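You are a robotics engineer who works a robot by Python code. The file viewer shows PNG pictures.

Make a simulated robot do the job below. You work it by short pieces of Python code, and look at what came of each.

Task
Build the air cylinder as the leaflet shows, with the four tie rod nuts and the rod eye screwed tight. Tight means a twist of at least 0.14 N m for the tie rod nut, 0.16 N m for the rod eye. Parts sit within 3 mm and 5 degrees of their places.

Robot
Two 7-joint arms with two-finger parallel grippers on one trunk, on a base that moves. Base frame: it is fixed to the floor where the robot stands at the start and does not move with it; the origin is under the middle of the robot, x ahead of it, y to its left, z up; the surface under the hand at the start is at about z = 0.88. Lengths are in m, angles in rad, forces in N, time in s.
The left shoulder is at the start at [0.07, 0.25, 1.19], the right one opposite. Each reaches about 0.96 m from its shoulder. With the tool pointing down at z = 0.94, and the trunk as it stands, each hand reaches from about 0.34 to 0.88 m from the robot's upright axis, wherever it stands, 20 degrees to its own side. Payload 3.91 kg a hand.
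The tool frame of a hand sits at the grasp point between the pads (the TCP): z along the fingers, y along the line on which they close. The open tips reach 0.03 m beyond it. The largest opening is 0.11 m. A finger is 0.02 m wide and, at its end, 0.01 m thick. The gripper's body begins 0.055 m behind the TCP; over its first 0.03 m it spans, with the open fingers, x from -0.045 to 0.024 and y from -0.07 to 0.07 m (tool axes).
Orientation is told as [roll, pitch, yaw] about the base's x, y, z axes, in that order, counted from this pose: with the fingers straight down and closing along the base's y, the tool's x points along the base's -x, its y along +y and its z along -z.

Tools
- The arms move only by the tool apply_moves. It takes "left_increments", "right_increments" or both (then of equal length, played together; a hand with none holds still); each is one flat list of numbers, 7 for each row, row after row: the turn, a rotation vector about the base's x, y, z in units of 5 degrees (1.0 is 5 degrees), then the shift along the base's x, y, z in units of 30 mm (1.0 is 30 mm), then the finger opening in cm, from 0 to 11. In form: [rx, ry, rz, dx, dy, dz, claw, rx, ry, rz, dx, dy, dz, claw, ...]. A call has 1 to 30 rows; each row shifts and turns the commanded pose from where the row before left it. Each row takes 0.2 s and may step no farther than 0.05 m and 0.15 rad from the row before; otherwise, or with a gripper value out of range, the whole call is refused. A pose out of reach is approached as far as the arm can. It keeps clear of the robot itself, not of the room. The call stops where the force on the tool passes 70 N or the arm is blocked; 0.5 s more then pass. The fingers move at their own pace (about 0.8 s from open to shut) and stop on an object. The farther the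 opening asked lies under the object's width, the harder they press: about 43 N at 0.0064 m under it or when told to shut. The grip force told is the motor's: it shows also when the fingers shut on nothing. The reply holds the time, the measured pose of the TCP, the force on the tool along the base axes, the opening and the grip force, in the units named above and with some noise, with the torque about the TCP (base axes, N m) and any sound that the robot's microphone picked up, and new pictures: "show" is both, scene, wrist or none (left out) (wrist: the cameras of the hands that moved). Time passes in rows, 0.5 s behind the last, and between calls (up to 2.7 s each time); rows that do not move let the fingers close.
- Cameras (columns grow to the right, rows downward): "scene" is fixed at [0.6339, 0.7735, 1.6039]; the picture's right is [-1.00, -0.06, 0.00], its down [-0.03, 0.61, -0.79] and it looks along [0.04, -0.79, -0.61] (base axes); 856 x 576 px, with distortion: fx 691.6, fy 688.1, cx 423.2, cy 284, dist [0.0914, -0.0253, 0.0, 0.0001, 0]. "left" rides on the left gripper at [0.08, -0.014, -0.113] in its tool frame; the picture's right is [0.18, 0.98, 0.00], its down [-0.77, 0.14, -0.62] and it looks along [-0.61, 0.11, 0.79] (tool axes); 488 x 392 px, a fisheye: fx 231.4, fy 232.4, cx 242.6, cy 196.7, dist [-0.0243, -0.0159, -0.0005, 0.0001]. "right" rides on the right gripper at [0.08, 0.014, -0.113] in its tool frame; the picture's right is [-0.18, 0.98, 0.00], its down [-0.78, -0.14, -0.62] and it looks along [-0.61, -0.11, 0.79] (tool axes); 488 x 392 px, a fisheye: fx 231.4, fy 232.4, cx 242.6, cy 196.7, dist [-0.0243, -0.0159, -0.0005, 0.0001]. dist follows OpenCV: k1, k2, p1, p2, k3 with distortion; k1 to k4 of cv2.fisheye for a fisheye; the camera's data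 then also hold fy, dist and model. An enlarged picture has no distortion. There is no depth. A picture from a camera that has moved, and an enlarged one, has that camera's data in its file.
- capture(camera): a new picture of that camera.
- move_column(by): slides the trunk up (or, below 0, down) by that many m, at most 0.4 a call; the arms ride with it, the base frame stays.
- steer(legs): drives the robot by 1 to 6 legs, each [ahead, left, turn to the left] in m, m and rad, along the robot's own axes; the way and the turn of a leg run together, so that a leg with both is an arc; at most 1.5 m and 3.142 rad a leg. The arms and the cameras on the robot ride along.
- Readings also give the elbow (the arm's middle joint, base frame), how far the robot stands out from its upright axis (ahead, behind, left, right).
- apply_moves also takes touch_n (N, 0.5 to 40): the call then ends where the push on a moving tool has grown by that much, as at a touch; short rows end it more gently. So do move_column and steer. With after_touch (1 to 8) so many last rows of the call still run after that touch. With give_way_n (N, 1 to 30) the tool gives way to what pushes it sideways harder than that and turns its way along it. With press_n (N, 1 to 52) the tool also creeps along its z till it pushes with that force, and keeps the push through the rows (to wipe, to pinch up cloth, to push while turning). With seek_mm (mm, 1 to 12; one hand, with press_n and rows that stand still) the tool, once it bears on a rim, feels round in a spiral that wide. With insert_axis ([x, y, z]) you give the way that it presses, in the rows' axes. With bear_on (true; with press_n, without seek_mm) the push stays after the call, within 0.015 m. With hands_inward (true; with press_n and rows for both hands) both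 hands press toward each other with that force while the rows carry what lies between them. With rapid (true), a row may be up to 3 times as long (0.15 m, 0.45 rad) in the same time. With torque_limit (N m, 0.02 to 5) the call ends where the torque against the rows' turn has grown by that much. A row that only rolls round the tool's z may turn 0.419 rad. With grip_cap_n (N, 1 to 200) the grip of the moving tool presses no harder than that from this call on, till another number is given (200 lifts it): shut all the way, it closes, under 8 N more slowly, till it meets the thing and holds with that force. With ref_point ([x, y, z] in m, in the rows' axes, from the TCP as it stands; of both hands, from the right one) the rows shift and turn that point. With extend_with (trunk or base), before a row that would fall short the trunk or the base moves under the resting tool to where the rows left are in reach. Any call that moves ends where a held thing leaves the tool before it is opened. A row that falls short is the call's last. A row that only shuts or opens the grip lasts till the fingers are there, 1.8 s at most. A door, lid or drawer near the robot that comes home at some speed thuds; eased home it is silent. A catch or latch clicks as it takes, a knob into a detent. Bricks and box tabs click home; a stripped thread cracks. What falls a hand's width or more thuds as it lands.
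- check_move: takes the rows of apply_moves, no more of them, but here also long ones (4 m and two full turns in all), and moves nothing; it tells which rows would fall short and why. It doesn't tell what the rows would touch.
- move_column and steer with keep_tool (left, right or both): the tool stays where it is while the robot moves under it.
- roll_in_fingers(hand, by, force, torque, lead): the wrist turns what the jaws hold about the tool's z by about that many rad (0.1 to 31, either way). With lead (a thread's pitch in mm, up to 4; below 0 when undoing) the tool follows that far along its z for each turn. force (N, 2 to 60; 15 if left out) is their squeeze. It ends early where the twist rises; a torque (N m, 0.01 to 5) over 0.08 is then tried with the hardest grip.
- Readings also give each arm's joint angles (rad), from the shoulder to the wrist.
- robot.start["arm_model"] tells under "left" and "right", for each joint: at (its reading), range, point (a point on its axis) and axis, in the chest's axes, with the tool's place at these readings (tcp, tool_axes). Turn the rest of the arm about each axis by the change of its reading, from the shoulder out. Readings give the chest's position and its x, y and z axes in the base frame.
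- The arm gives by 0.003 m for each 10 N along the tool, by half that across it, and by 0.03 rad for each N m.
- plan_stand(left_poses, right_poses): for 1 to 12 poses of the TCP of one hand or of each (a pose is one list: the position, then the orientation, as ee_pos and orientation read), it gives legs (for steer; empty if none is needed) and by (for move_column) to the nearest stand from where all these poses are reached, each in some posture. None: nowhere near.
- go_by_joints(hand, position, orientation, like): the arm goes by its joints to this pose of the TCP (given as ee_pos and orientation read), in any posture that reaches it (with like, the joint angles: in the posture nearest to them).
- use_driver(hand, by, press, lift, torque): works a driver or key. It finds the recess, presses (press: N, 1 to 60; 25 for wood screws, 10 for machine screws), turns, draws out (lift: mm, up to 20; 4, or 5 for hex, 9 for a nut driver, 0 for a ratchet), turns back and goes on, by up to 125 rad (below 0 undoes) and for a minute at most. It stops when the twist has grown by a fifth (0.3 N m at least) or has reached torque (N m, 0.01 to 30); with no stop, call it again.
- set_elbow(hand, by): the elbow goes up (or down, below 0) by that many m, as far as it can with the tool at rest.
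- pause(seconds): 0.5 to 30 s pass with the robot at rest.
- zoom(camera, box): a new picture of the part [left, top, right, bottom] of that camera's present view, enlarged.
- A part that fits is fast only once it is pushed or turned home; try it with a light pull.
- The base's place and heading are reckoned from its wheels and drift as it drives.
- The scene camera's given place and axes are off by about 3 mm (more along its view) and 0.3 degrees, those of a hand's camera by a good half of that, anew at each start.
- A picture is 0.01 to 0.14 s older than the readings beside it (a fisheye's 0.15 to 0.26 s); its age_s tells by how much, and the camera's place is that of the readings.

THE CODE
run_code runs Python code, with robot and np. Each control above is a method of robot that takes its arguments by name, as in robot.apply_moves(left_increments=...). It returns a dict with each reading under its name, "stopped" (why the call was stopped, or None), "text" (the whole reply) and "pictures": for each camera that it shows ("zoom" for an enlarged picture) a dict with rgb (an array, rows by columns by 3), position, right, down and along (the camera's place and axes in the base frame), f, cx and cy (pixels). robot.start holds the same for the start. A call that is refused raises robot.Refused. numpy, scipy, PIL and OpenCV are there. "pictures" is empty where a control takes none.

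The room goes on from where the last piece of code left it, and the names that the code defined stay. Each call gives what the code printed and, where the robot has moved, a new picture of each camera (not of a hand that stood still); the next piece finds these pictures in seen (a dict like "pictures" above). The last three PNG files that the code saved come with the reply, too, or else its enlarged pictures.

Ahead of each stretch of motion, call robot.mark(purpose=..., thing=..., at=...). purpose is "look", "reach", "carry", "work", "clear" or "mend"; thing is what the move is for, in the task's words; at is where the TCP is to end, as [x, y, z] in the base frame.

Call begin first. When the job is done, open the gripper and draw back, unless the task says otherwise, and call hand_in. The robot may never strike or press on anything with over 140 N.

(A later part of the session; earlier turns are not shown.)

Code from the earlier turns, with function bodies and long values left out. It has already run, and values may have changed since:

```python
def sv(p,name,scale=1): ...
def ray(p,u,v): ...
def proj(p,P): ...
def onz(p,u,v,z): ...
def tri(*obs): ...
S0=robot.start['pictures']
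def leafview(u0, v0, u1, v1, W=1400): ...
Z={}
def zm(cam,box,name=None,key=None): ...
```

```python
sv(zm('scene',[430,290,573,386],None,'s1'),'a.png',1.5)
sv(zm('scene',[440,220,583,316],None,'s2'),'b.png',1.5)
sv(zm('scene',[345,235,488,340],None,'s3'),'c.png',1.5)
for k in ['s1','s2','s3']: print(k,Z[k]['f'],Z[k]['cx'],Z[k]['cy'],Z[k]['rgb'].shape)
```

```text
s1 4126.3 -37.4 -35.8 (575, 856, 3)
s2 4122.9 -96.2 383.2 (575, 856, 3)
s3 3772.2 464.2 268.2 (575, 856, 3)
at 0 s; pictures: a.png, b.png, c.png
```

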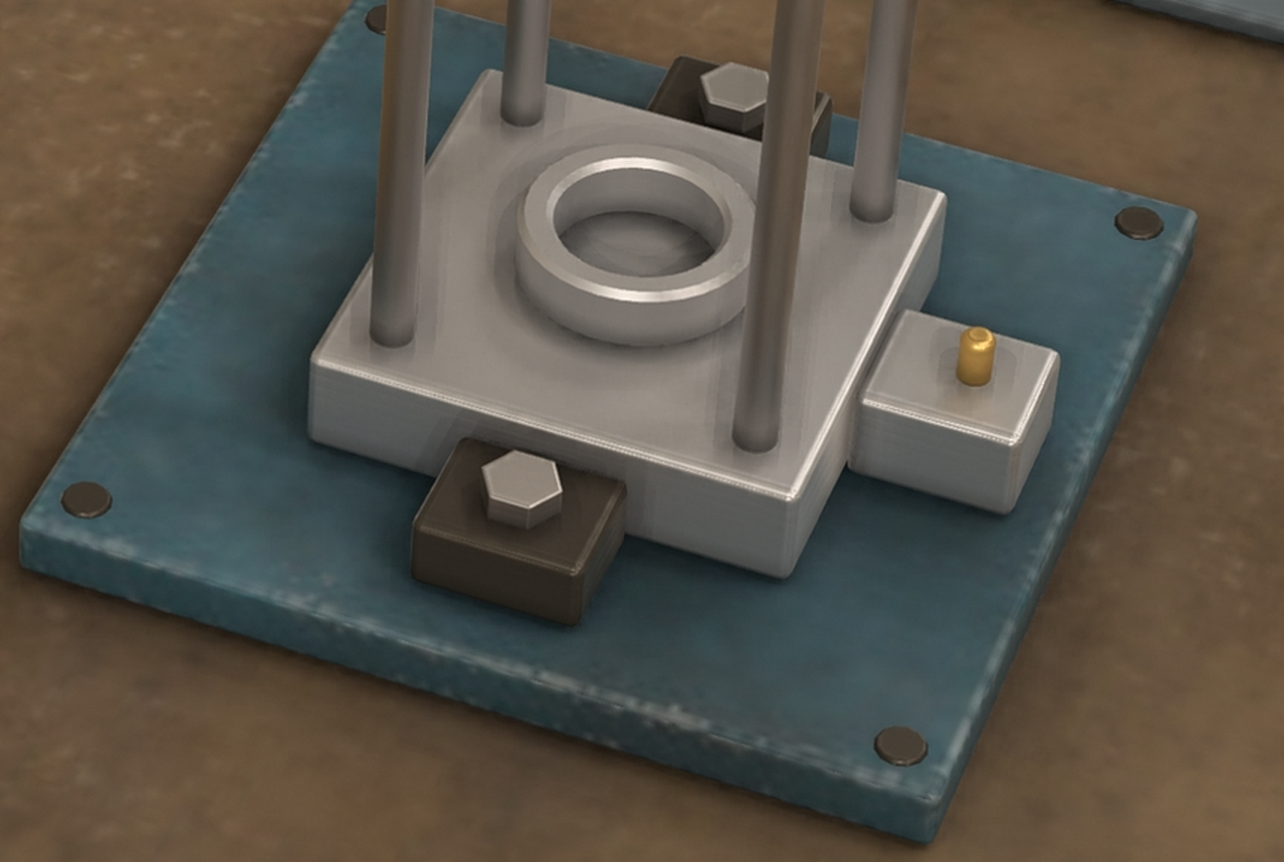

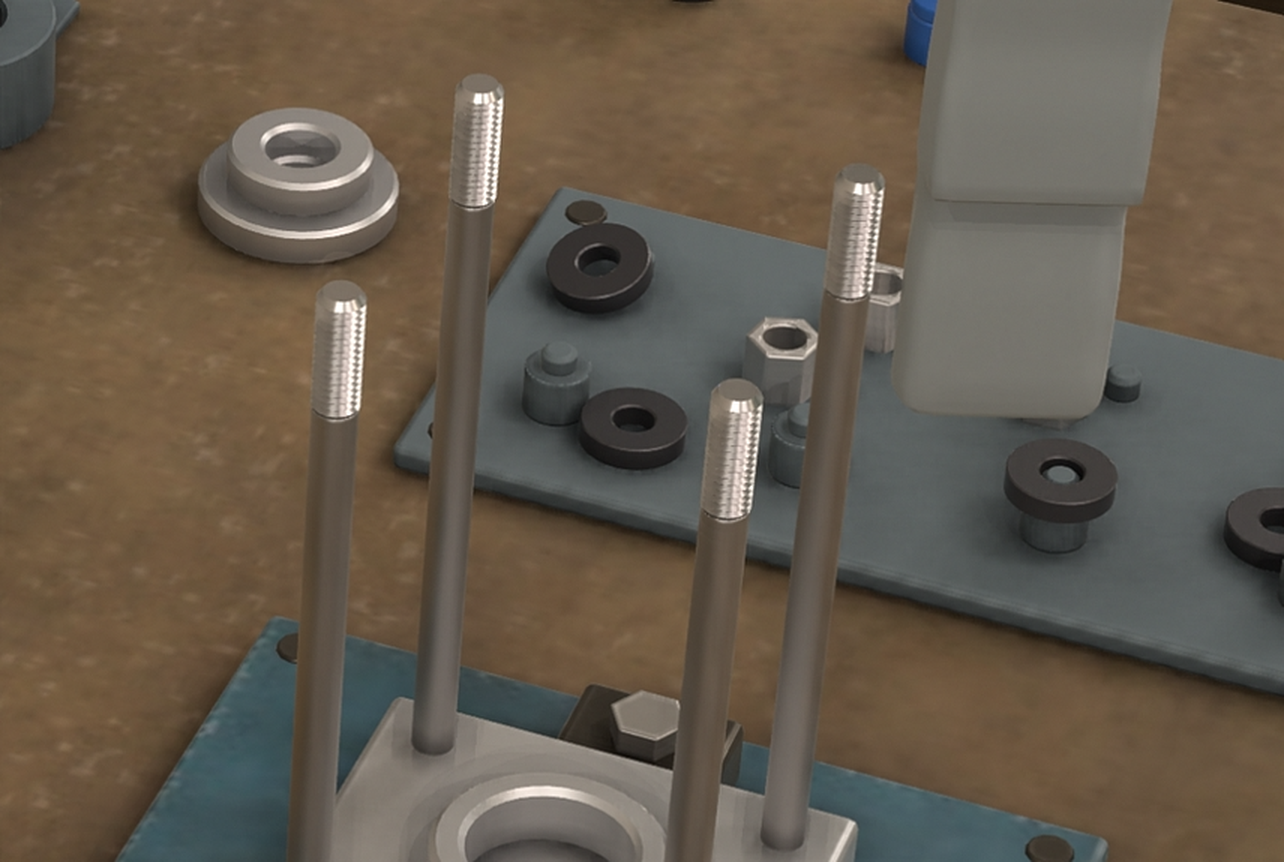

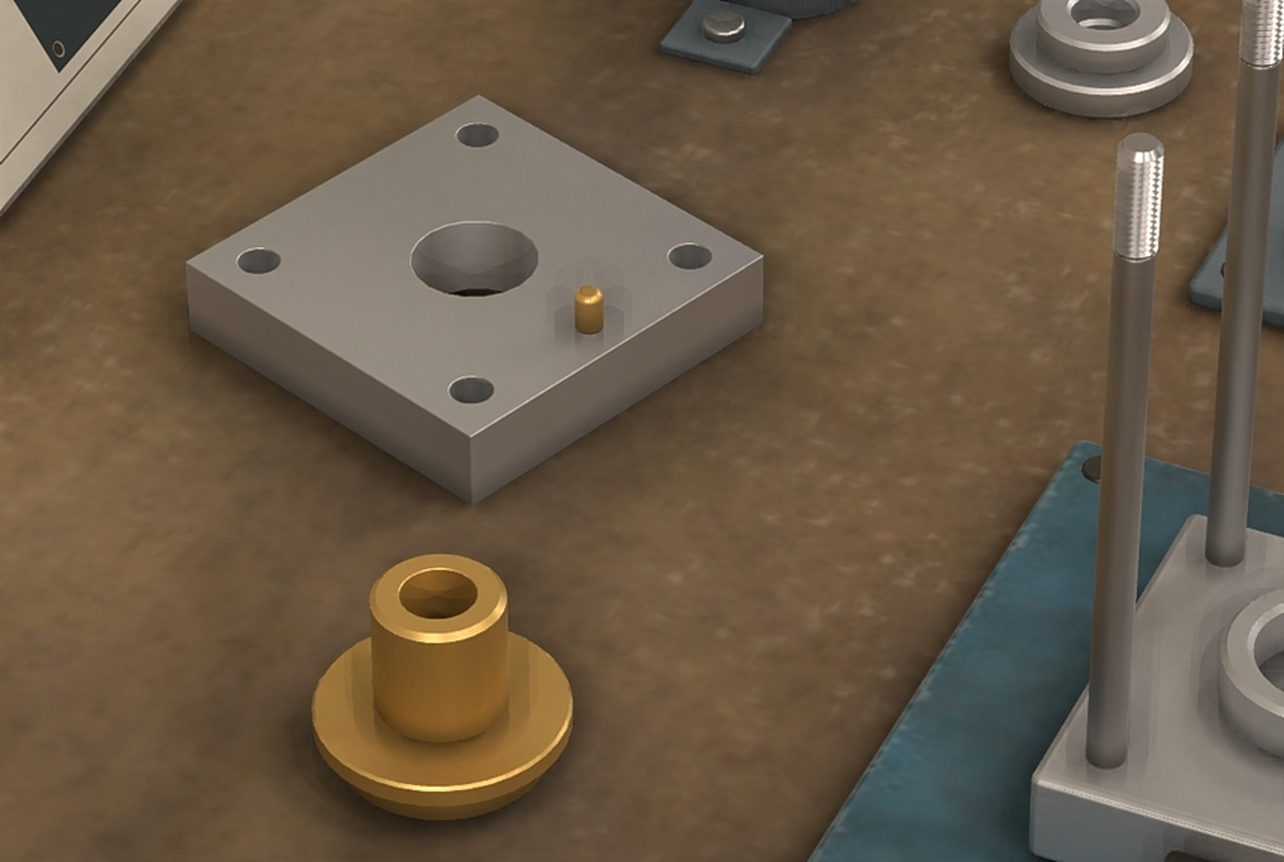

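```python
sv(zm('right',[288,74,402,165],None,'r1'),'a.png',2)
sv(zm('left',[80,30,190,130],None,'l1'),'b.png',2)
sv(zm('right',[200,35,285,145],None,'r2'),'c.png',2)
for k in ['r1','l1','r2']: print(k,Z[k]['f'],Z[k]['cx'],Z[k]['cy'],Z[k]['rgb'].shape,Z[k]['along'],Z[k]['right'])
```

```text
r1 618.3 -123.9 521.3 (488, 488, 3) [ 0.6047 -0.1106 -0.7888] [ 0.1784  0.9839 -0.0012]
l1 492.0 605.4 627.2 (488, 488, 3) [ 0.6049  0.1116 -0.7885] [-0.181   0.9834  0.0003]
r2 758.5 244.0 659.5 (488, 488, 3) [ 0.6047 -0.1106 -0.7888] [ 0.1784  0.9839 -0.0012]
at 0 s; pictures: a.png, b.png, c.png
```

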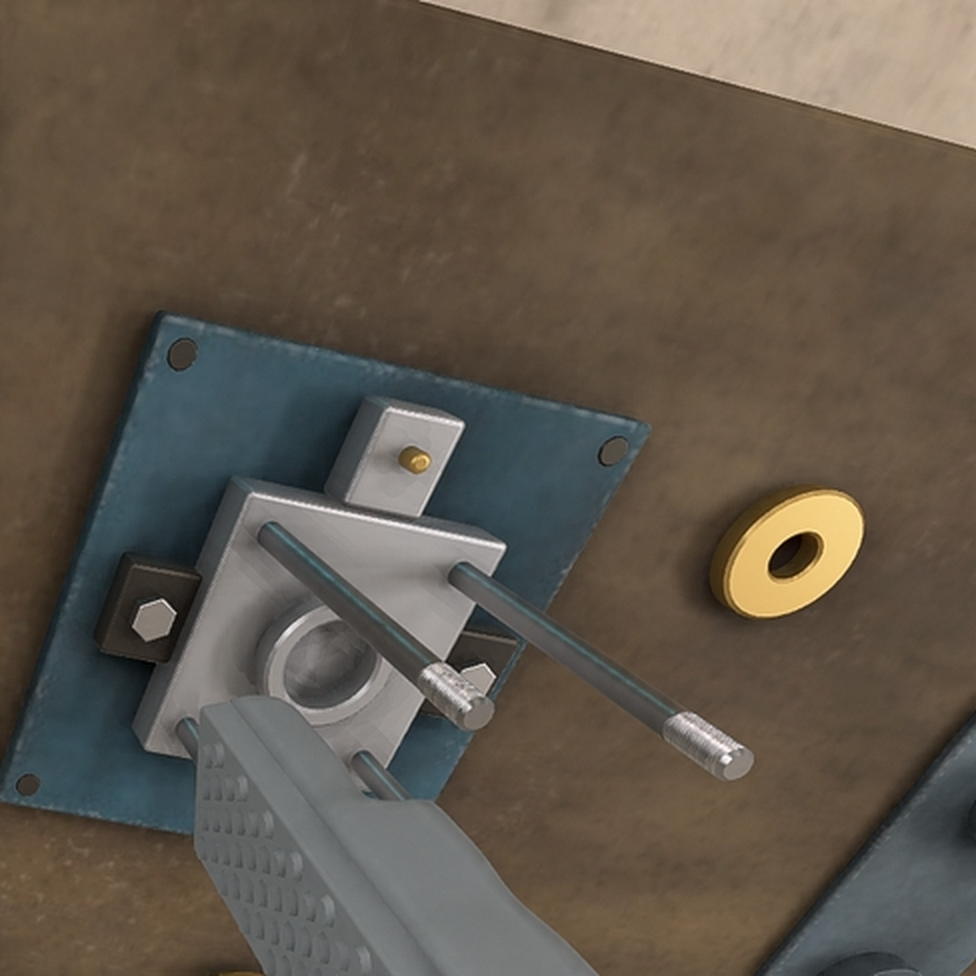

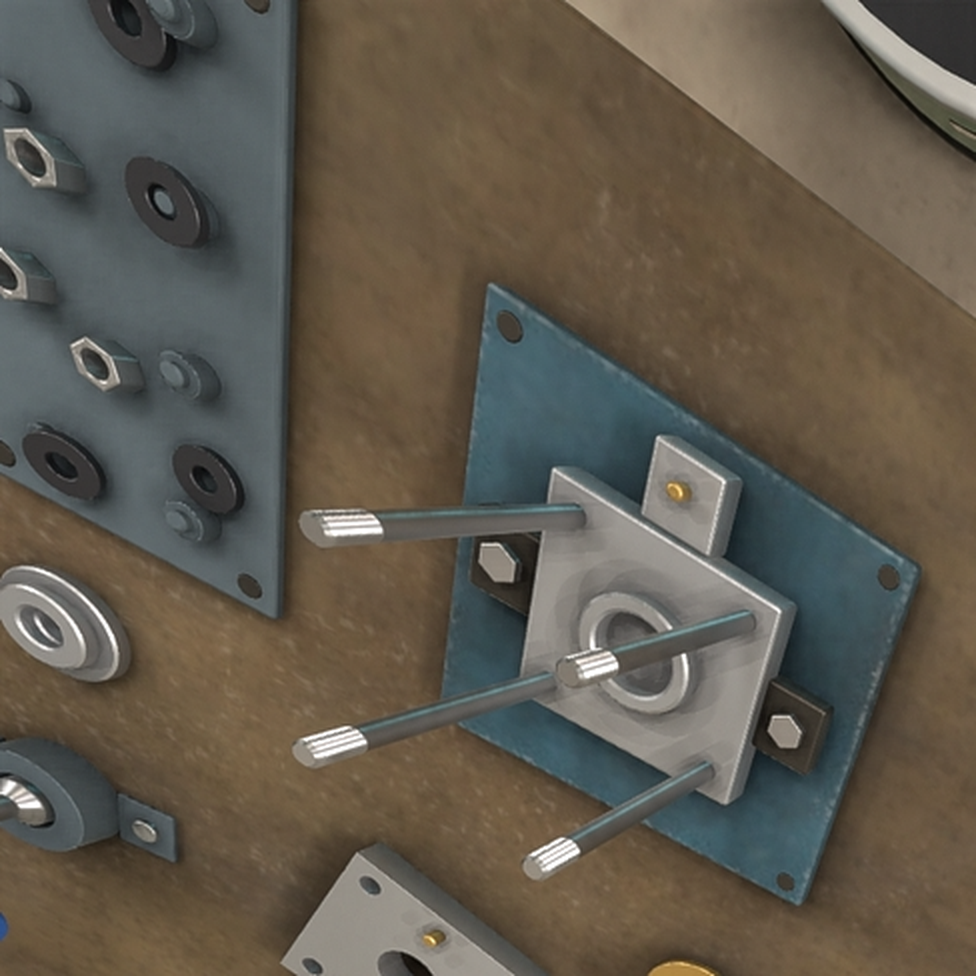

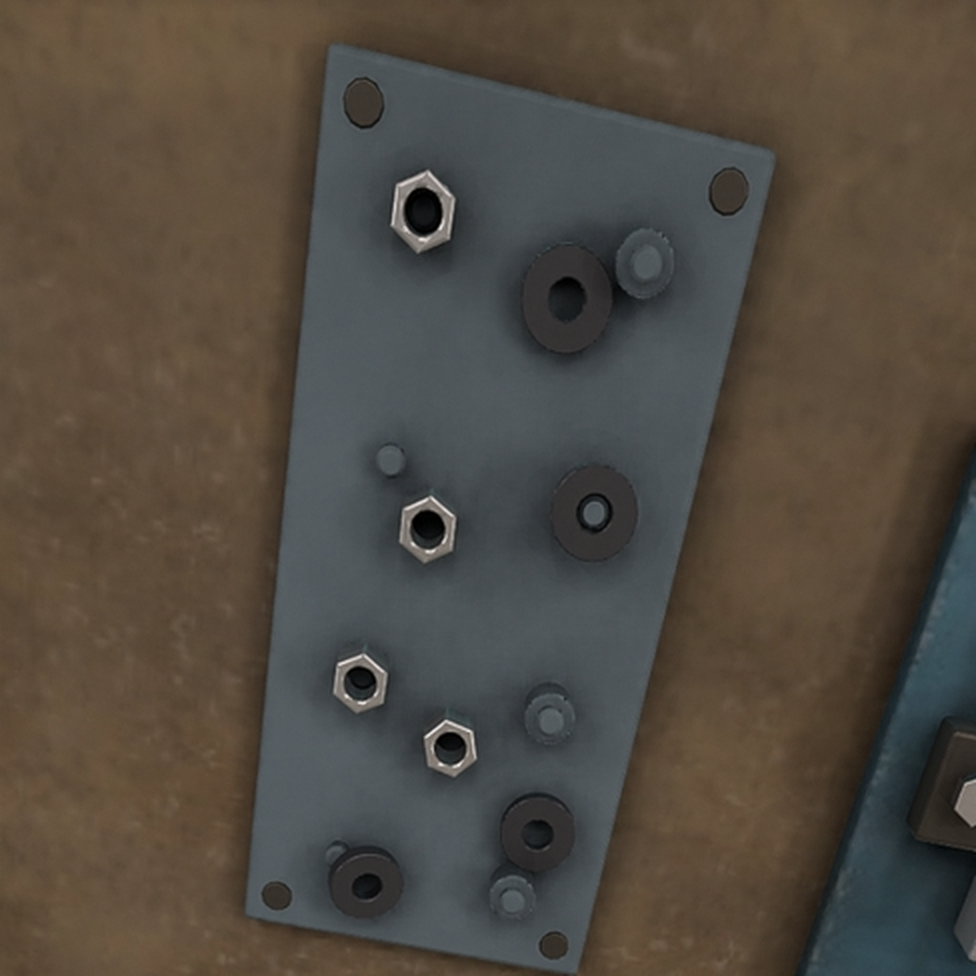

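```python
def us(u,v,s): return ((u+.5)/s-.5,(v+.5)/s-.5)
OBS={}
def ob(name,key,u,v,s=1): OBS.setdefault(name,[]).append((key,)+us(u,v,s))
for n,(u,v) in dict(pFL=(86.5,499),pNL=(901,745),pNR=(1139,222),pin=(980,335),hexL=(521.5,479),hexR=(735,86),boss=(638,217)).items(): ob(n,'s1',u,v,1.5)
for n,(u,v) in dict(tFL=(342,291),tFR=(479.5,84),tNL=(737,391),tNR=(860,176),trFR=(586,211),pegW=(1061,474),pegF=(560,352),pist=(300,146)).items(): ob(n,'s2',u,v,1.5)
for n,(u,v) in dict(hpin=(589,292),hR=(689.5,256),hF=(477,134),hL=(258.5,260),hN=(471.5,389.5),hC=(474.5,258),bush=(438,593),drvS=(723,24)).items(): ob(n,'s3',u,v,1.5)
for n,(u,v) in dict(pNR=(182,354),pNL=(613,450.5),pFR=(28,784),pin=(421,461),hexR=(154.5,620),tNR=(479,713),tNL=(738,764),gold=(797,554)).items(): ob(n,'r1',u,v,2)
for n,(u,v) in dict(pNR=(510,326),pNL=(888,576),pFL=(786,882),pin=(675,491.5),hexR=(496,562),hexL=(784,732),tNR=(311,527),tFR=(303,752),tNL=(568,672),tFL=(533,868),trFL=(250,586),pegW=(163,201),pegF=(177,519),hpin=(430,940),hR=(370,885),hF=(312,966),drvS=(143,831),pist=(40,622)).items(): ob(n,'l1',u,v,2)
for n,(u,v) in dict(trNR=(363.5,102),trNL=(728.5,191),trFR=(276,895),trFL=(553.5,945),pegW=(594,514),pegF=(512,901),pegN=(646,262)).items(): ob(n,'r2',u,v,2)
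for n,(u,v) in dict(trNR=(644,396),trNL=(593,523),pegN=(563,457),red=(728,243)).items(): ob(n,'s_tray',u,v,1)
ob('gold','s_tray2',684,186.5)
for n,o in OBS.items():
    if len(o)>1:
        X,e=tri(*[(Z[k],u,v) for k,u,v in o]); print(n,X,e,[k for k,_,_ in o])
```

```text
pFL [0.6502 0.0046 0.8923] [np.float64(2.63), np.float64(2.63)] ['s1', 'l1']
pNL [0.5168 0.056  0.8936] [np.float64(2.59), np.float64(1.64), np.float64(0.96)] ['s1', 'r1', 'l1']
pNR [ 0.4661 -0.076   0.8937] [np.float64(2.9), np.float64(1.79), np.float64(1.68)] ['s1', 'r1', 'l1']
pin [ 0.5016 -0.0137  0.92  ] [np.float64(2.81), np.float64(2.06), np.float64(1.25)] ['s1', 'r1', 'l1']
hexL [0.5787 0.0163 0.9119] [np.float64(2.0), np.float64(2.0)] ['s1', 'l1']
hexR [ 0.5379 -0.0876  0.912 ] [np.float64(3.33), np.float64(1.68), np.float64(1.73)] ['s1', 'r1', 'l1']
tFL [ 0.5999 -0.0175  1.0504] [np.float64(2.63), np.float64(2.63)] ['s2', 'l1']
tFR [ 0.577  -0.0771  1.0505] [np.float64(2.91), np.float64(2.91)] ['s2', 'l1']
tNL [0.5394 0.0064 1.0511] [np.float64(3.13), np.float64(1.9), np.float64(1.25)] ['s2', 'r1', 'l1']
tNR [ 0.5165 -0.0531  1.0511] [np.float64(3.17), np.float64(2.03), np.float64(1.23)] ['s2', 'r1', 'l1']
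trFR [ 0.5399 -0.2825  0.8881] [np.float64(2.67), np.float64(2.67)] ['s2', 'r2']
pegW [ 0.455  -0.1778  0.9014] [np.float64(3.18), np.float64(2.1), np.float64(1.66)] ['s2', 'l1', 'r2']
pegF [ 0.5481 -0.2139  0.8993] [np.float64(3.95), np.float64(2.88), np.float64(1.37)] ['s2', 'l1', 'r2']
pist [ 0.598  -0.2884  0.8958] [np.float64(4.51), np.float64(4.51)] ['s2', 'l1']
hpin [ 0.7054 -0.1629  0.9057] [np.float64(3.86), np.float64(3.86)] ['s3', 'l1']
hR [ 0.6862 -0.189   0.8971] [np.float64(3.53), np.float64(3.53)] ['s3', 'l1']
hF [ 0.7351 -0.2324  0.8959] [np.float64(3.79), np.float64(3.79)] ['s3', 'l1']
drvS [ 0.6847 -0.2967  0.8837] [np.float64(3.66), np.float64(3.66)] ['s3', 'l1']
gold [0.5623 0.1244 0.8908] [np.float64(2.3), np.float64(2.3)] ['r1', 's_tray2']
trFL [ 0.5685 -0.2048  0.8831] [np.float64(0.47), np.float64(0.47)] ['l1', 'r2']
trNR [ 0.3698 -0.2162  0.8895] [np.float64(2.34), np.float64(2.34)] ['r2', 's_tray']
trNL [ 0.399  -0.1399  0.8894] [np.float64(2.11), np.float64(2.11)] ['r2', 's_tray']
pegN [ 0.4082 -0.1604  0.9021] [np.float64(2.46), np.float64(2.46)] ['r2', 's_tray']
at 0 s; pictures: none, as the robot has not moved
```

```python
from scipy.spatial.transform import Rotation as Rot
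from scipy.optimize import least_squares
R0=np.array([[-1,0,0],[0,1,0],[0,0,-1.]])
def o2R(o): return Rot.from_euler('xyz',o).as_matrix()@R0
def R2o(R): return Rot.from_matrix(R@R0.T).as_euler('xyz')
st=robot.start
pL=np.array(st['left_ee_pos']);RL=o2R(st['left_orientation'])
def ony(p,u,v,y):
    o,d=ray(p,u,v); return o+d*(y-o[1])/d[1]
zz=Z['s_hand2']
def toolpt(u,v,yt,zz=zz): 
    return np.round(RL.T@(ony(zz,u,v,pL[1]+yt)-pL)*1000,1)
print('tip outer',toolpt(366,528,.065),toolpt(465,530,.065))
print('step',toolpt(380,435,.069),toolpt(483,435,.069))
print('finger top',toolpt(397,253,.069),toolpt(508,253,.069))
print('carrier',toolpt(390,250,.070),toolpt(522,252,.070),toolpt(390,205,.070),toolpt(524,205,.070))
print('far finger tip inner',toolpt(328,244,-.055))
for yt in (.04,.05,.06):
    print(yt,'rail',toolpt(345,160,yt),toolpt(578,163,yt),toolpt(352,70,yt),toolpt(590,72,yt))
sv(zm('scene',[495,70,620,200],None,'s_hand3'),'a.png',1.5)
sv(zm('left',[90,120,230,250],None,'lf1'),'b.png',2)
sv(zm('left',[280,140,400,260],None,'lf2'),'c.png',2)
```

```text
tip outer [-12.5  65.   23.9] [ 8.5 65.  23.6]
step [-12.6  69.   -2.7] [ 8.4 69.  -3.5]
finger top [-13.8  69.  -46.2] [  7.9  68.9 -46.9]
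carrier [-15.4  70.  -47.4] [ 10.4  69.9 -47.8] [-16.5  70.  -57.5] [  9.4  69.9 -58.3]
far finger tip inner [-12.5 -55.   24.7]
0.04 rail [-22.4  40.  -50.7] [ 24.8  39.9 -51.4] [-23.   40.  -71.1] [ 24.2  39.9 -71.9]
0.05 rail [-23.7  50.  -56.2] [ 22.7  49.9 -56.9] [-24.2  49.9 -76.2] [ 22.1  49.9 -77. ]
0.06 rail [-24.9  60.  -61.7] [ 20.6  59.9 -62.3] [-25.4  59.9 -81.3] [ 20.   59.9 -82.1]
at 0 s; pictures: a.png, b.png, c.png
```

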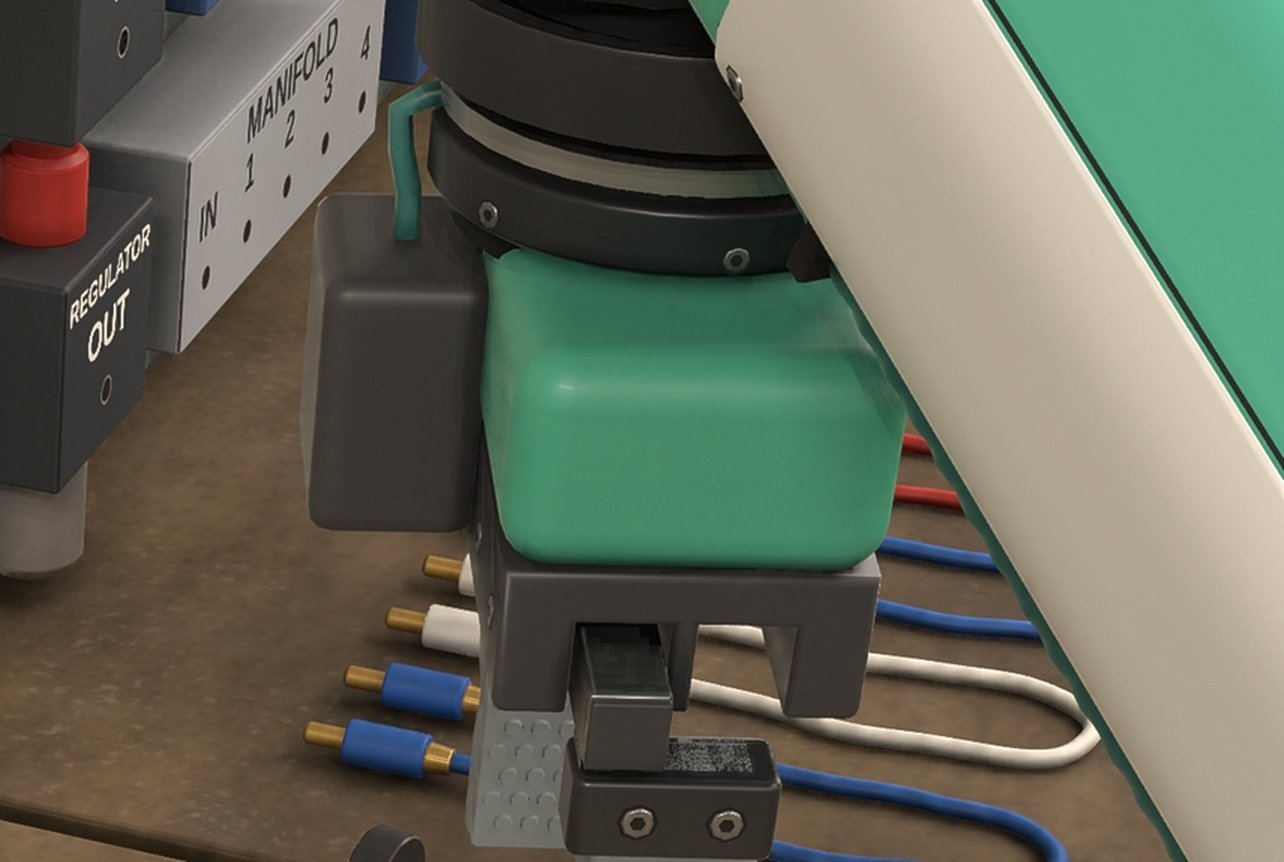

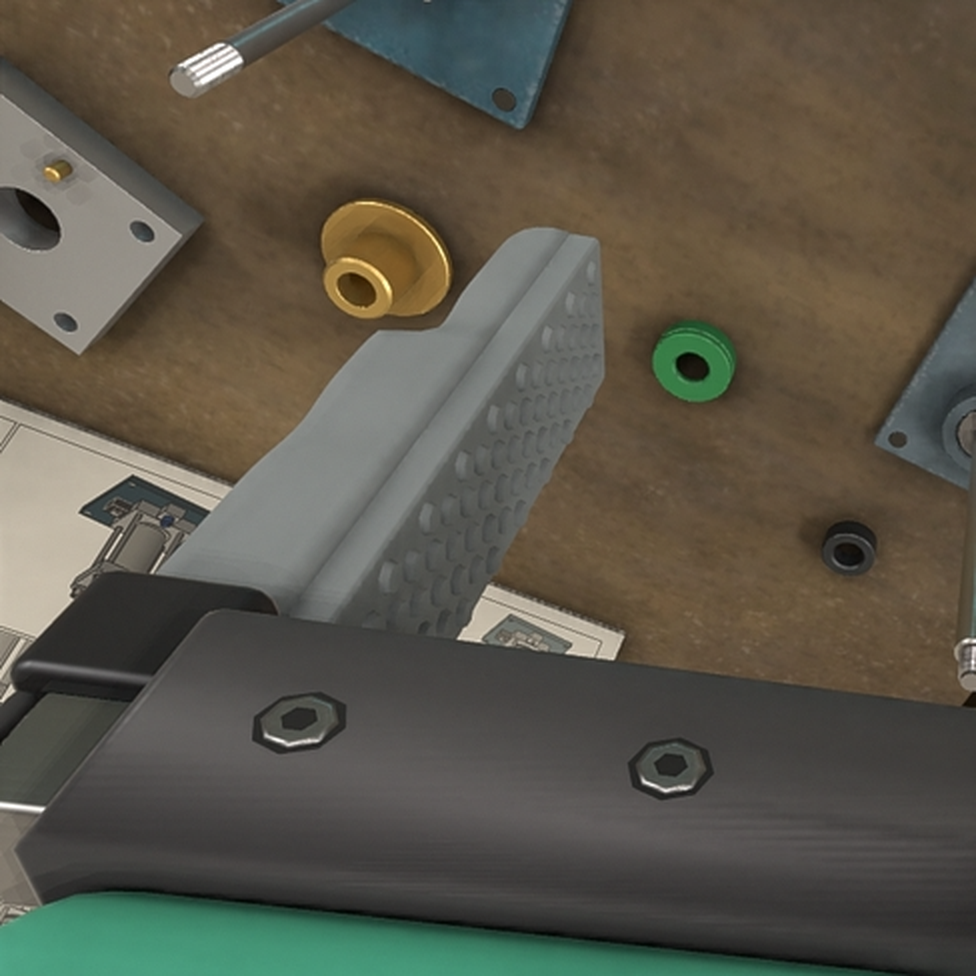

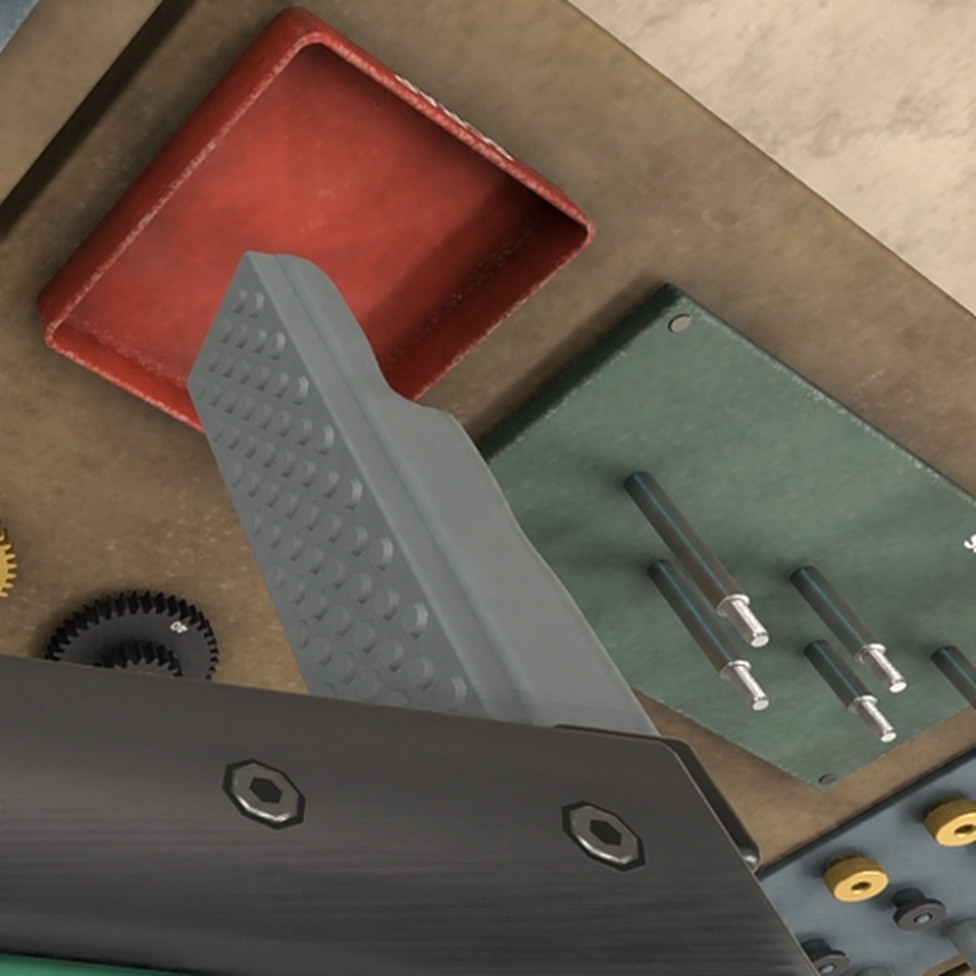

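```python
zz=Z['s_hand3']
def tp(u,v,yt): return toolpt(*us(u,v,1.5),yt,zz)
for yt in (0.01,0.02,0.03): print('box',yt,tp(312,528,yt),tp(470,530,yt),tp(330,290,yt),tp(485,290,yt),'far top',tp(320,196,-yt))
for yt in (0.045,0.05): print('green',yt,tp(510,560,yt),tp(880,560,yt),tp(530,380,yt),tp(890,380,yt))
def tool_on(p,u,v,axis,val,P=pL,R=RL):
    o,d=ray(p,u,v); o=R.T@(o-P); d=R.T@d
    return (o+d*(val-o[axis])/d[axis])*1000
for key,pts,y in (('lf1',[(598,238),(605,376)],-.055),('lf2',[(247,252),(188,382)],.055)):
    for q in pts: print(key,tool_on(Z[key],*us(*q,2),1,y), tool_on(Z[key],*us(*q,2),2,.0255))
print('profile'); 
for q in [(598,238),(566,231),(520,232),(500,250),(455,305),(437,329),(378,331),(340,372),(283,442),(168,565)]: print(q,tool_on(Z['lf1'],*us(*q,2),0,.0105))
for q in [(247,252),(283,255),(318,270),(338,295),(385,385),(415,405),(455,417),(520,530),(560,580),(650,725)]: print(q,tool_on(Z['lf2'],*us(*q,2),0,.0105))
print(RL.T@(Z['lf1']['position']-pL),RL.T@Z['lf1']['right'],RL.T@Z['lf1']['down'],RL.T@Z['lf1']['along'])
sv(zm('right',[100,150,200,250],None,'rf1'),'a.png',2)
sv(zm('right',[305,120,405,220],None,'rf2'),'b.png',2)
```

```text
box 0.01 [-46.2  10.  -61.3] [-25.   10.  -61.6] [-46.3  10.  -95.4] [-26.3   9.9 -95.9] far top [-47.2 -10.1 -99.9]
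box 0.02 [-47.   20.  -66.3] [-26.2  20.  -66.6] [-47.1  19.9 -99.8] [ -27.4   19.9 -100.3] far top [-46.4 -20.  -95.7]
box 0.03 [-47.7  30.  -71.3] [-27.3  30.  -71.6] [ -47.8   29.9 -104.2] [ -28.5   29.9 -104.7] far top [-45.7 -30.  -91.5]
green 0.045 [-23.6  44.9 -75.1] [ 22.8  44.9 -76.3] [-23.5  44.9 -99.6] [  20.4   44.9 -100.7]
green 0.05 [-24.2  49.9 -77.6] [ 21.7  49.9 -78.8] [ -24.1   49.9 -101.9] [  19.4   49.9 -103. ]
lf1 [ 13.1543 -55.      22.0978] [ 11.5024 -55.9877  25.5   ]
lf1 [ -5.3247 -55.      22.9046] [ -6.9295 -55.749   25.5   ]
lf2 [ 7.6923 55.     32.9395] [11.3146 51.4039 25.5   ]
lf2 [-11.4993  55.      33.1424] [-6.7819 51.3109 25.5   ]
profile
(598, 238) [ 10.5    -56.587   27.5645]
(566, 231) [ 10.5    -60.3945  27.9806]
(520, 232) [ 10.5    -64.9438  25.7172]
(500, 250) [ 10.5    -65.4445  20.4306]
(455, 305) [ 10.5    -65.3867   6.5555]
(437, 329) [ 10.5    -65.2238   1.2021]
(378, 331) [ 10.5    -70.0602  -0.951 ]
(340, 372) [ 10.5    -70.1321  -9.2753]
(283, 442) [ 10.5    -69.6698 -21.4514]
(168, 565) [ 10.5    -69.9556 -38.8669]
(247, 252) [10.5    52.2126 27.173 ]
(283, 255) [10.5    56.8022 27.9523]
(318, 270) [10.5    60.3251 25.6648]
(338, 295) [10.5    60.9627 20.4164]
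(385, 385) [10.5    60.0062  2.7692]
(415, 405) [10.5    62.1167 -0.1492]
(455, 417) [10.5    65.9543 -1.216 ]
(520, 530) [ 10.5     65.0325 -18.509 ]
(560, 580) [ 10.5     65.8337 -24.891 ]
(650, 725) [ 10.5     65.438  -41.2264]
[ 0.0789 -0.0157 -0.1133] [ 0.182   0.9832 -0.0011] [-0.7746  0.1428 -0.616 ] [-0.6056  0.113   0.7878]
at 0 s; pictures: a.png, b.png
```

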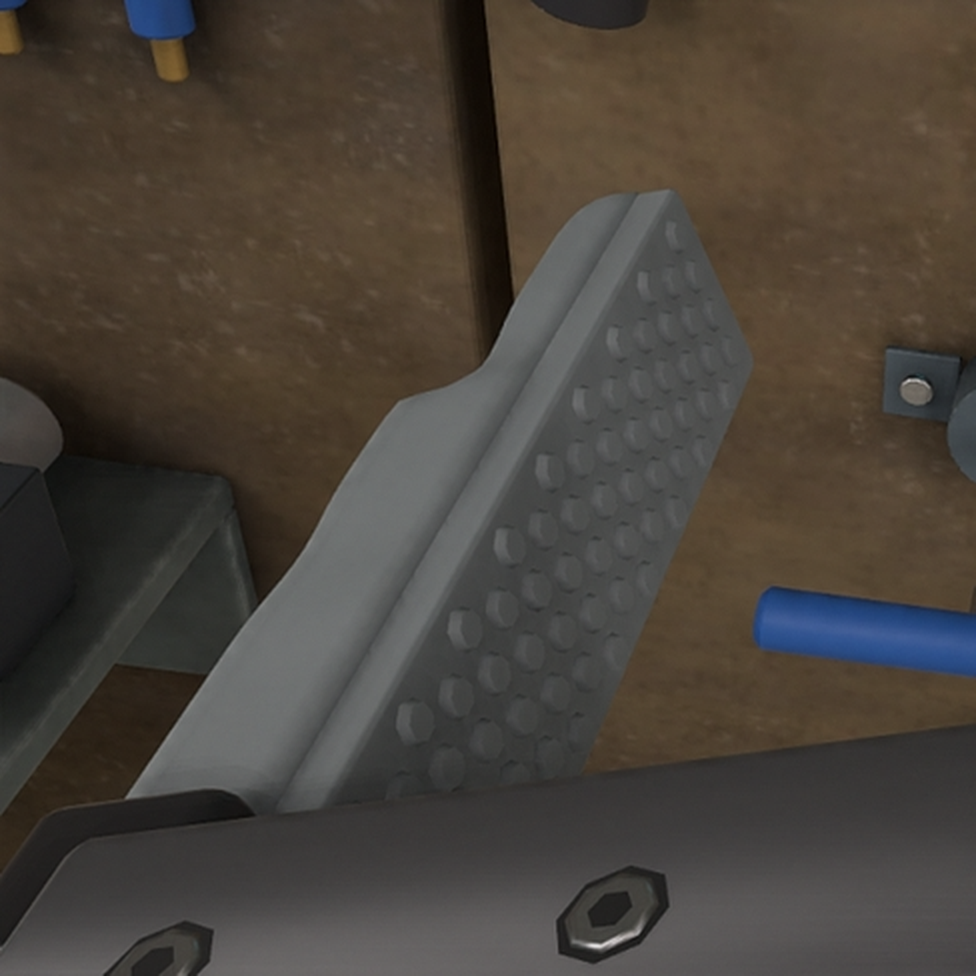

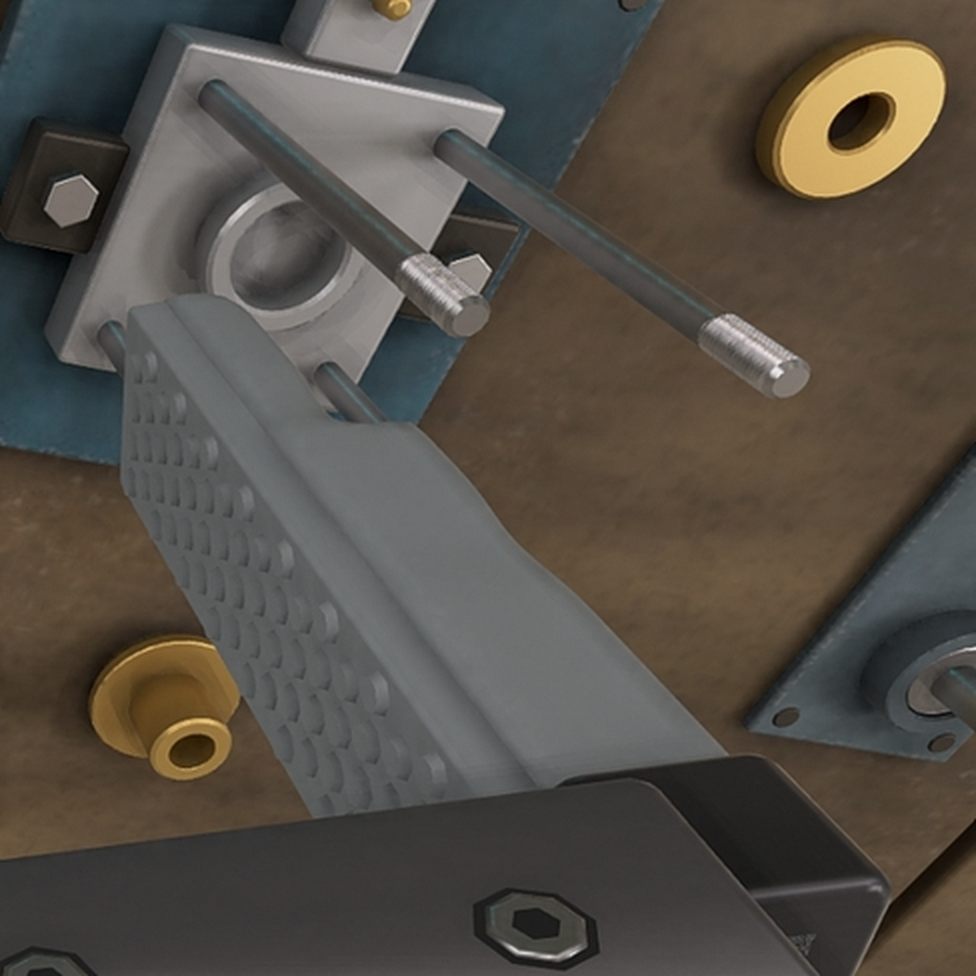

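```python
import copy
pR=np.array(st['right_ee_pos']);RR=o2R(st['right_orientation'])
def camR(p): 
    M=np.stack([p['right'],p['down'],p['along']],1).astype(float)
    U,_,V=np.linalg.svd(M); return U@V
TC={'left':(RL.T@(S0['left']['position']-pL),RL.T@camR(S0['left'])),'right':(RR.T@(S0['right']['position']-pR),RR.T@camR(S0['right']))}
print(TC)
CAM={k:{'s':'scene','r':'right','l':'left'}[k[0]] for k in Z}
def corr(p,d):
    R=camR(p); q=dict(p); q['position']=np.array(p['position'])+R@d[:3]
    R2=R@Rot.from_rotvec(d[3:]).as_matrix(); q['right'],q['down'],q['along']=R2.T
    return q
def toolpose(key):
    p=Z[key]; t,Rc=TC[CAM[key]]; R=camR(p)@Rc.T; return np.array(p['position'])-R@t,R
# finger corner obs: (picture key, hand-picture key, sx, y, u,v)
FO=[('lf1','lf1',1,-.055)+us(598,238,2),('lf1','lf1',-1,-.055)+us(605,376,2),('lf2','lf2',1,.055)+us(247,252,2),('lf2','lf2',-1,.055)+us(188,382,2),
    ('rf1','rf1',1,-.055)+us(673,189,2),('rf1','rf1',-1,-.055)+us(753,358,2),('rf2','rf2',1,.055)+us(130,307,2),('rf2','rf2',-1,.055)+us(121,488,2),
    ('s_hand3','lf1',-1,-.055)+us(468,845,1.5)]
def BA(verbose=True):
    names=[n for n,o in OBS.items() if len({(CAM[k],tuple(np.round(Z[k]['position'],3))) for k,_,_ in o})>1]
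    X0=[tri(*[(Z[k],u,v) for k,u,v in OBS[n]])[0] for n in names]
    cams=['scene','left','right']
    x0=np.r_[np.zeros(18),.027,.0097,np.ravel(X0)]
    def res(x):
        D={c:x[6*i:6*i+6] for i,c in enumerate(cams)}; zt,w=x[18:20]; X=x[20:].reshape(-1,3); r=[]
        C={}
        def g(k):
            if k not in C: C[k]=corr(Z[k],D[CAM[k]])
            return C[k]
        for n,P in zip(names,X):
            for k,u,v in OBS[n]:
                o,d=ray(g(k),u,v); e=(P-o)-d*((P-o)@d); r+=list(e/0.0003)
        for k,hk,sx,y,u,v in FO:
            T,R=toolpose(hk); P=T+R@np.array([sx*w,y,zt]); o,d=ray(g(k),u,v); e=(P-o)-d*((P-o)@d); r+=list(e/0.0003)
        r+=list(D['scene']/np.array([.003,.003,.005,.005,.005,.005]))
        for c in cams[1:]: r+=list(D[c]/np.array([.0017,.0017,.0025,.003,.003,.003]))
        I={n:i for i,n in enumerate(names)}
        for grp in GROUPS:
            zs=[X[I[n],2] for n in grp if n in I]
            if len(zs)>1: r+=list((np.array(zs)-np.mean(zs))/0.0002)
        for a,b in VERT:
            if a in I and b in I: r+=list((X[I[a],:2]-X[I[b],:2])/0.0002)
        return np.array(r)
    s=least_squares(res,x0,loss='soft_l1',x_scale=0.001)
    x=s.x; D={c:x[6*i:6*i+6] for i,c in enumerate(cams)}
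    if verbose:
        for c in cams: print(c,D[c][:3]*1000,np.degrees(D[c][3:]))
        print('tip',x[18:20],'rms',np.sqrt(np.mean(s.fun**2)))
        for n,P in zip(names,x[20:].reshape(-1,3)):
            print(n,P,[float(e) for e in tri(*[(corr(Z[k],D[CAM[k]]),u,v) for k,u,v in OBS[n]])[1]])
    return D,dict(zip(names,x[20:].reshape(-1,3))),x[18:20]
GROUPS=[['pFL','pNL','pNR','pFR'],['tFL','tFR','tNL','tNR'],['trFR','trFL','trNR','trNL'],['pegW','pegF','pegN'],['hR','hF','hL','hN'],['hexL','hexR']]
VERT=[]
D,PT,TIP=BA()
```

```text
{'left': (array([ 0.0789, -0.0157, -0.1133]), array([[ 0.182 , -0.7747, -0.6056],
       [ 0.9833,  0.1427,  0.113 ],
       [-0.0011, -0.616 ,  0.7877]])), 'right': (array([ 0.0794,  0.0144, -0.1124]), array([[-0.1794, -0.7755, -0.6054],
       [ 0.9838, -0.1408, -0.1112],
       [ 0.001 , -0.6155,  0.7881]]))}
scene [3.8378 0.029  6.2395] [-0.1783 -0.0433  0.0645]
left [ 2.3694  0.5391 -0.3892] [-0.0683 -0.1505 -0.2243]
right [-0.0712  1.2495  4.5126] [ 0.1504  0.1355 -0.0108]
tip [0.0287 0.0096] rms 0.5696974472744727
pFL [0.6494 0.0058 0.8918] [0.02, 0.02]
pNL [0.5172 0.0561 0.8918] [0.13, 0.11, 0.12]
pNR [ 0.4666 -0.0759  0.8917] [0.14, 0.11, 0.08]
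pin [ 0.502  -0.0137  0.918 ] [0.32, 0.27, 0.52]
hexL [0.5782 0.0169 0.9103] [0.28, 0.28]
hexR [ 0.5383 -0.0875  0.9103] [0.22, 0.13, 0.29]
tFL [ 0.5992 -0.0163  1.0491] [0.01, 0.01]
tFR [ 0.5764 -0.0762  1.0491] [0.08, 0.08]
tNL [0.5397 0.0063 1.049 ] [0.14, 0.09, 0.14]
tNR [ 0.5169 -0.0533  1.0491] [0.22, 0.07, 0.26]
trFR [ 0.5399 -0.2808  0.8855] [0.03, 0.03]
pegW [ 0.4555 -0.178   0.8988] [0.32, 0.33, 0.29]
pegF [ 0.5483 -0.2131  0.8986] [0.05, 0.17, 0.13]
pist [ 0.5979 -0.2894  0.8932] [0.76, 0.76]
hpin [ 0.7043 -0.1607  0.9061] [0.38, 0.38]
hR [ 0.6854 -0.1874  0.8968] [0.01, 0.01]
hF [ 0.7338 -0.2294  0.8968] [0.03, 0.03]
drvS [ 0.6841 -0.2951  0.8833] [0.36, 0.36]
gold [0.562  0.1245 0.8892] [0.14, 0.14]
trFL [ 0.5693 -0.2042  0.8855] [0.03, 0.03]
trNR [ 0.3703 -0.2154  0.8854] [0.06, 0.06]
trNL [ 0.3995 -0.139   0.8855] [0.14, 0.14]
pegN [ 0.4087 -0.1595  0.8986] [0.13, 0.13]
at 0 s; pictures: none, as the robot has not moved
```

```python
def zm(cam,box,name=None,key=None):
    p=robot.zoom(camera=cam,box=[int(b) for b in box])['pictures']['zoom']
    if name: sv(p,name)
    if key: Z[key]=p; CAM[key]=cam
    return p
def C(key): return corr(Z[key],D[CAM[key]])
sv(zm('scene',[385,440,528,536],None,'s4'),'a.png',1.5)
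sv(zm('scene',[265,345,420,480],None,'s5'),'b.png',1.5)
sv(zm('scene',[80,310,223,406],None,'s6'),'c.png',1.5)
```

```text
at 0 s; pictures: a.png, b.png, c.png
```

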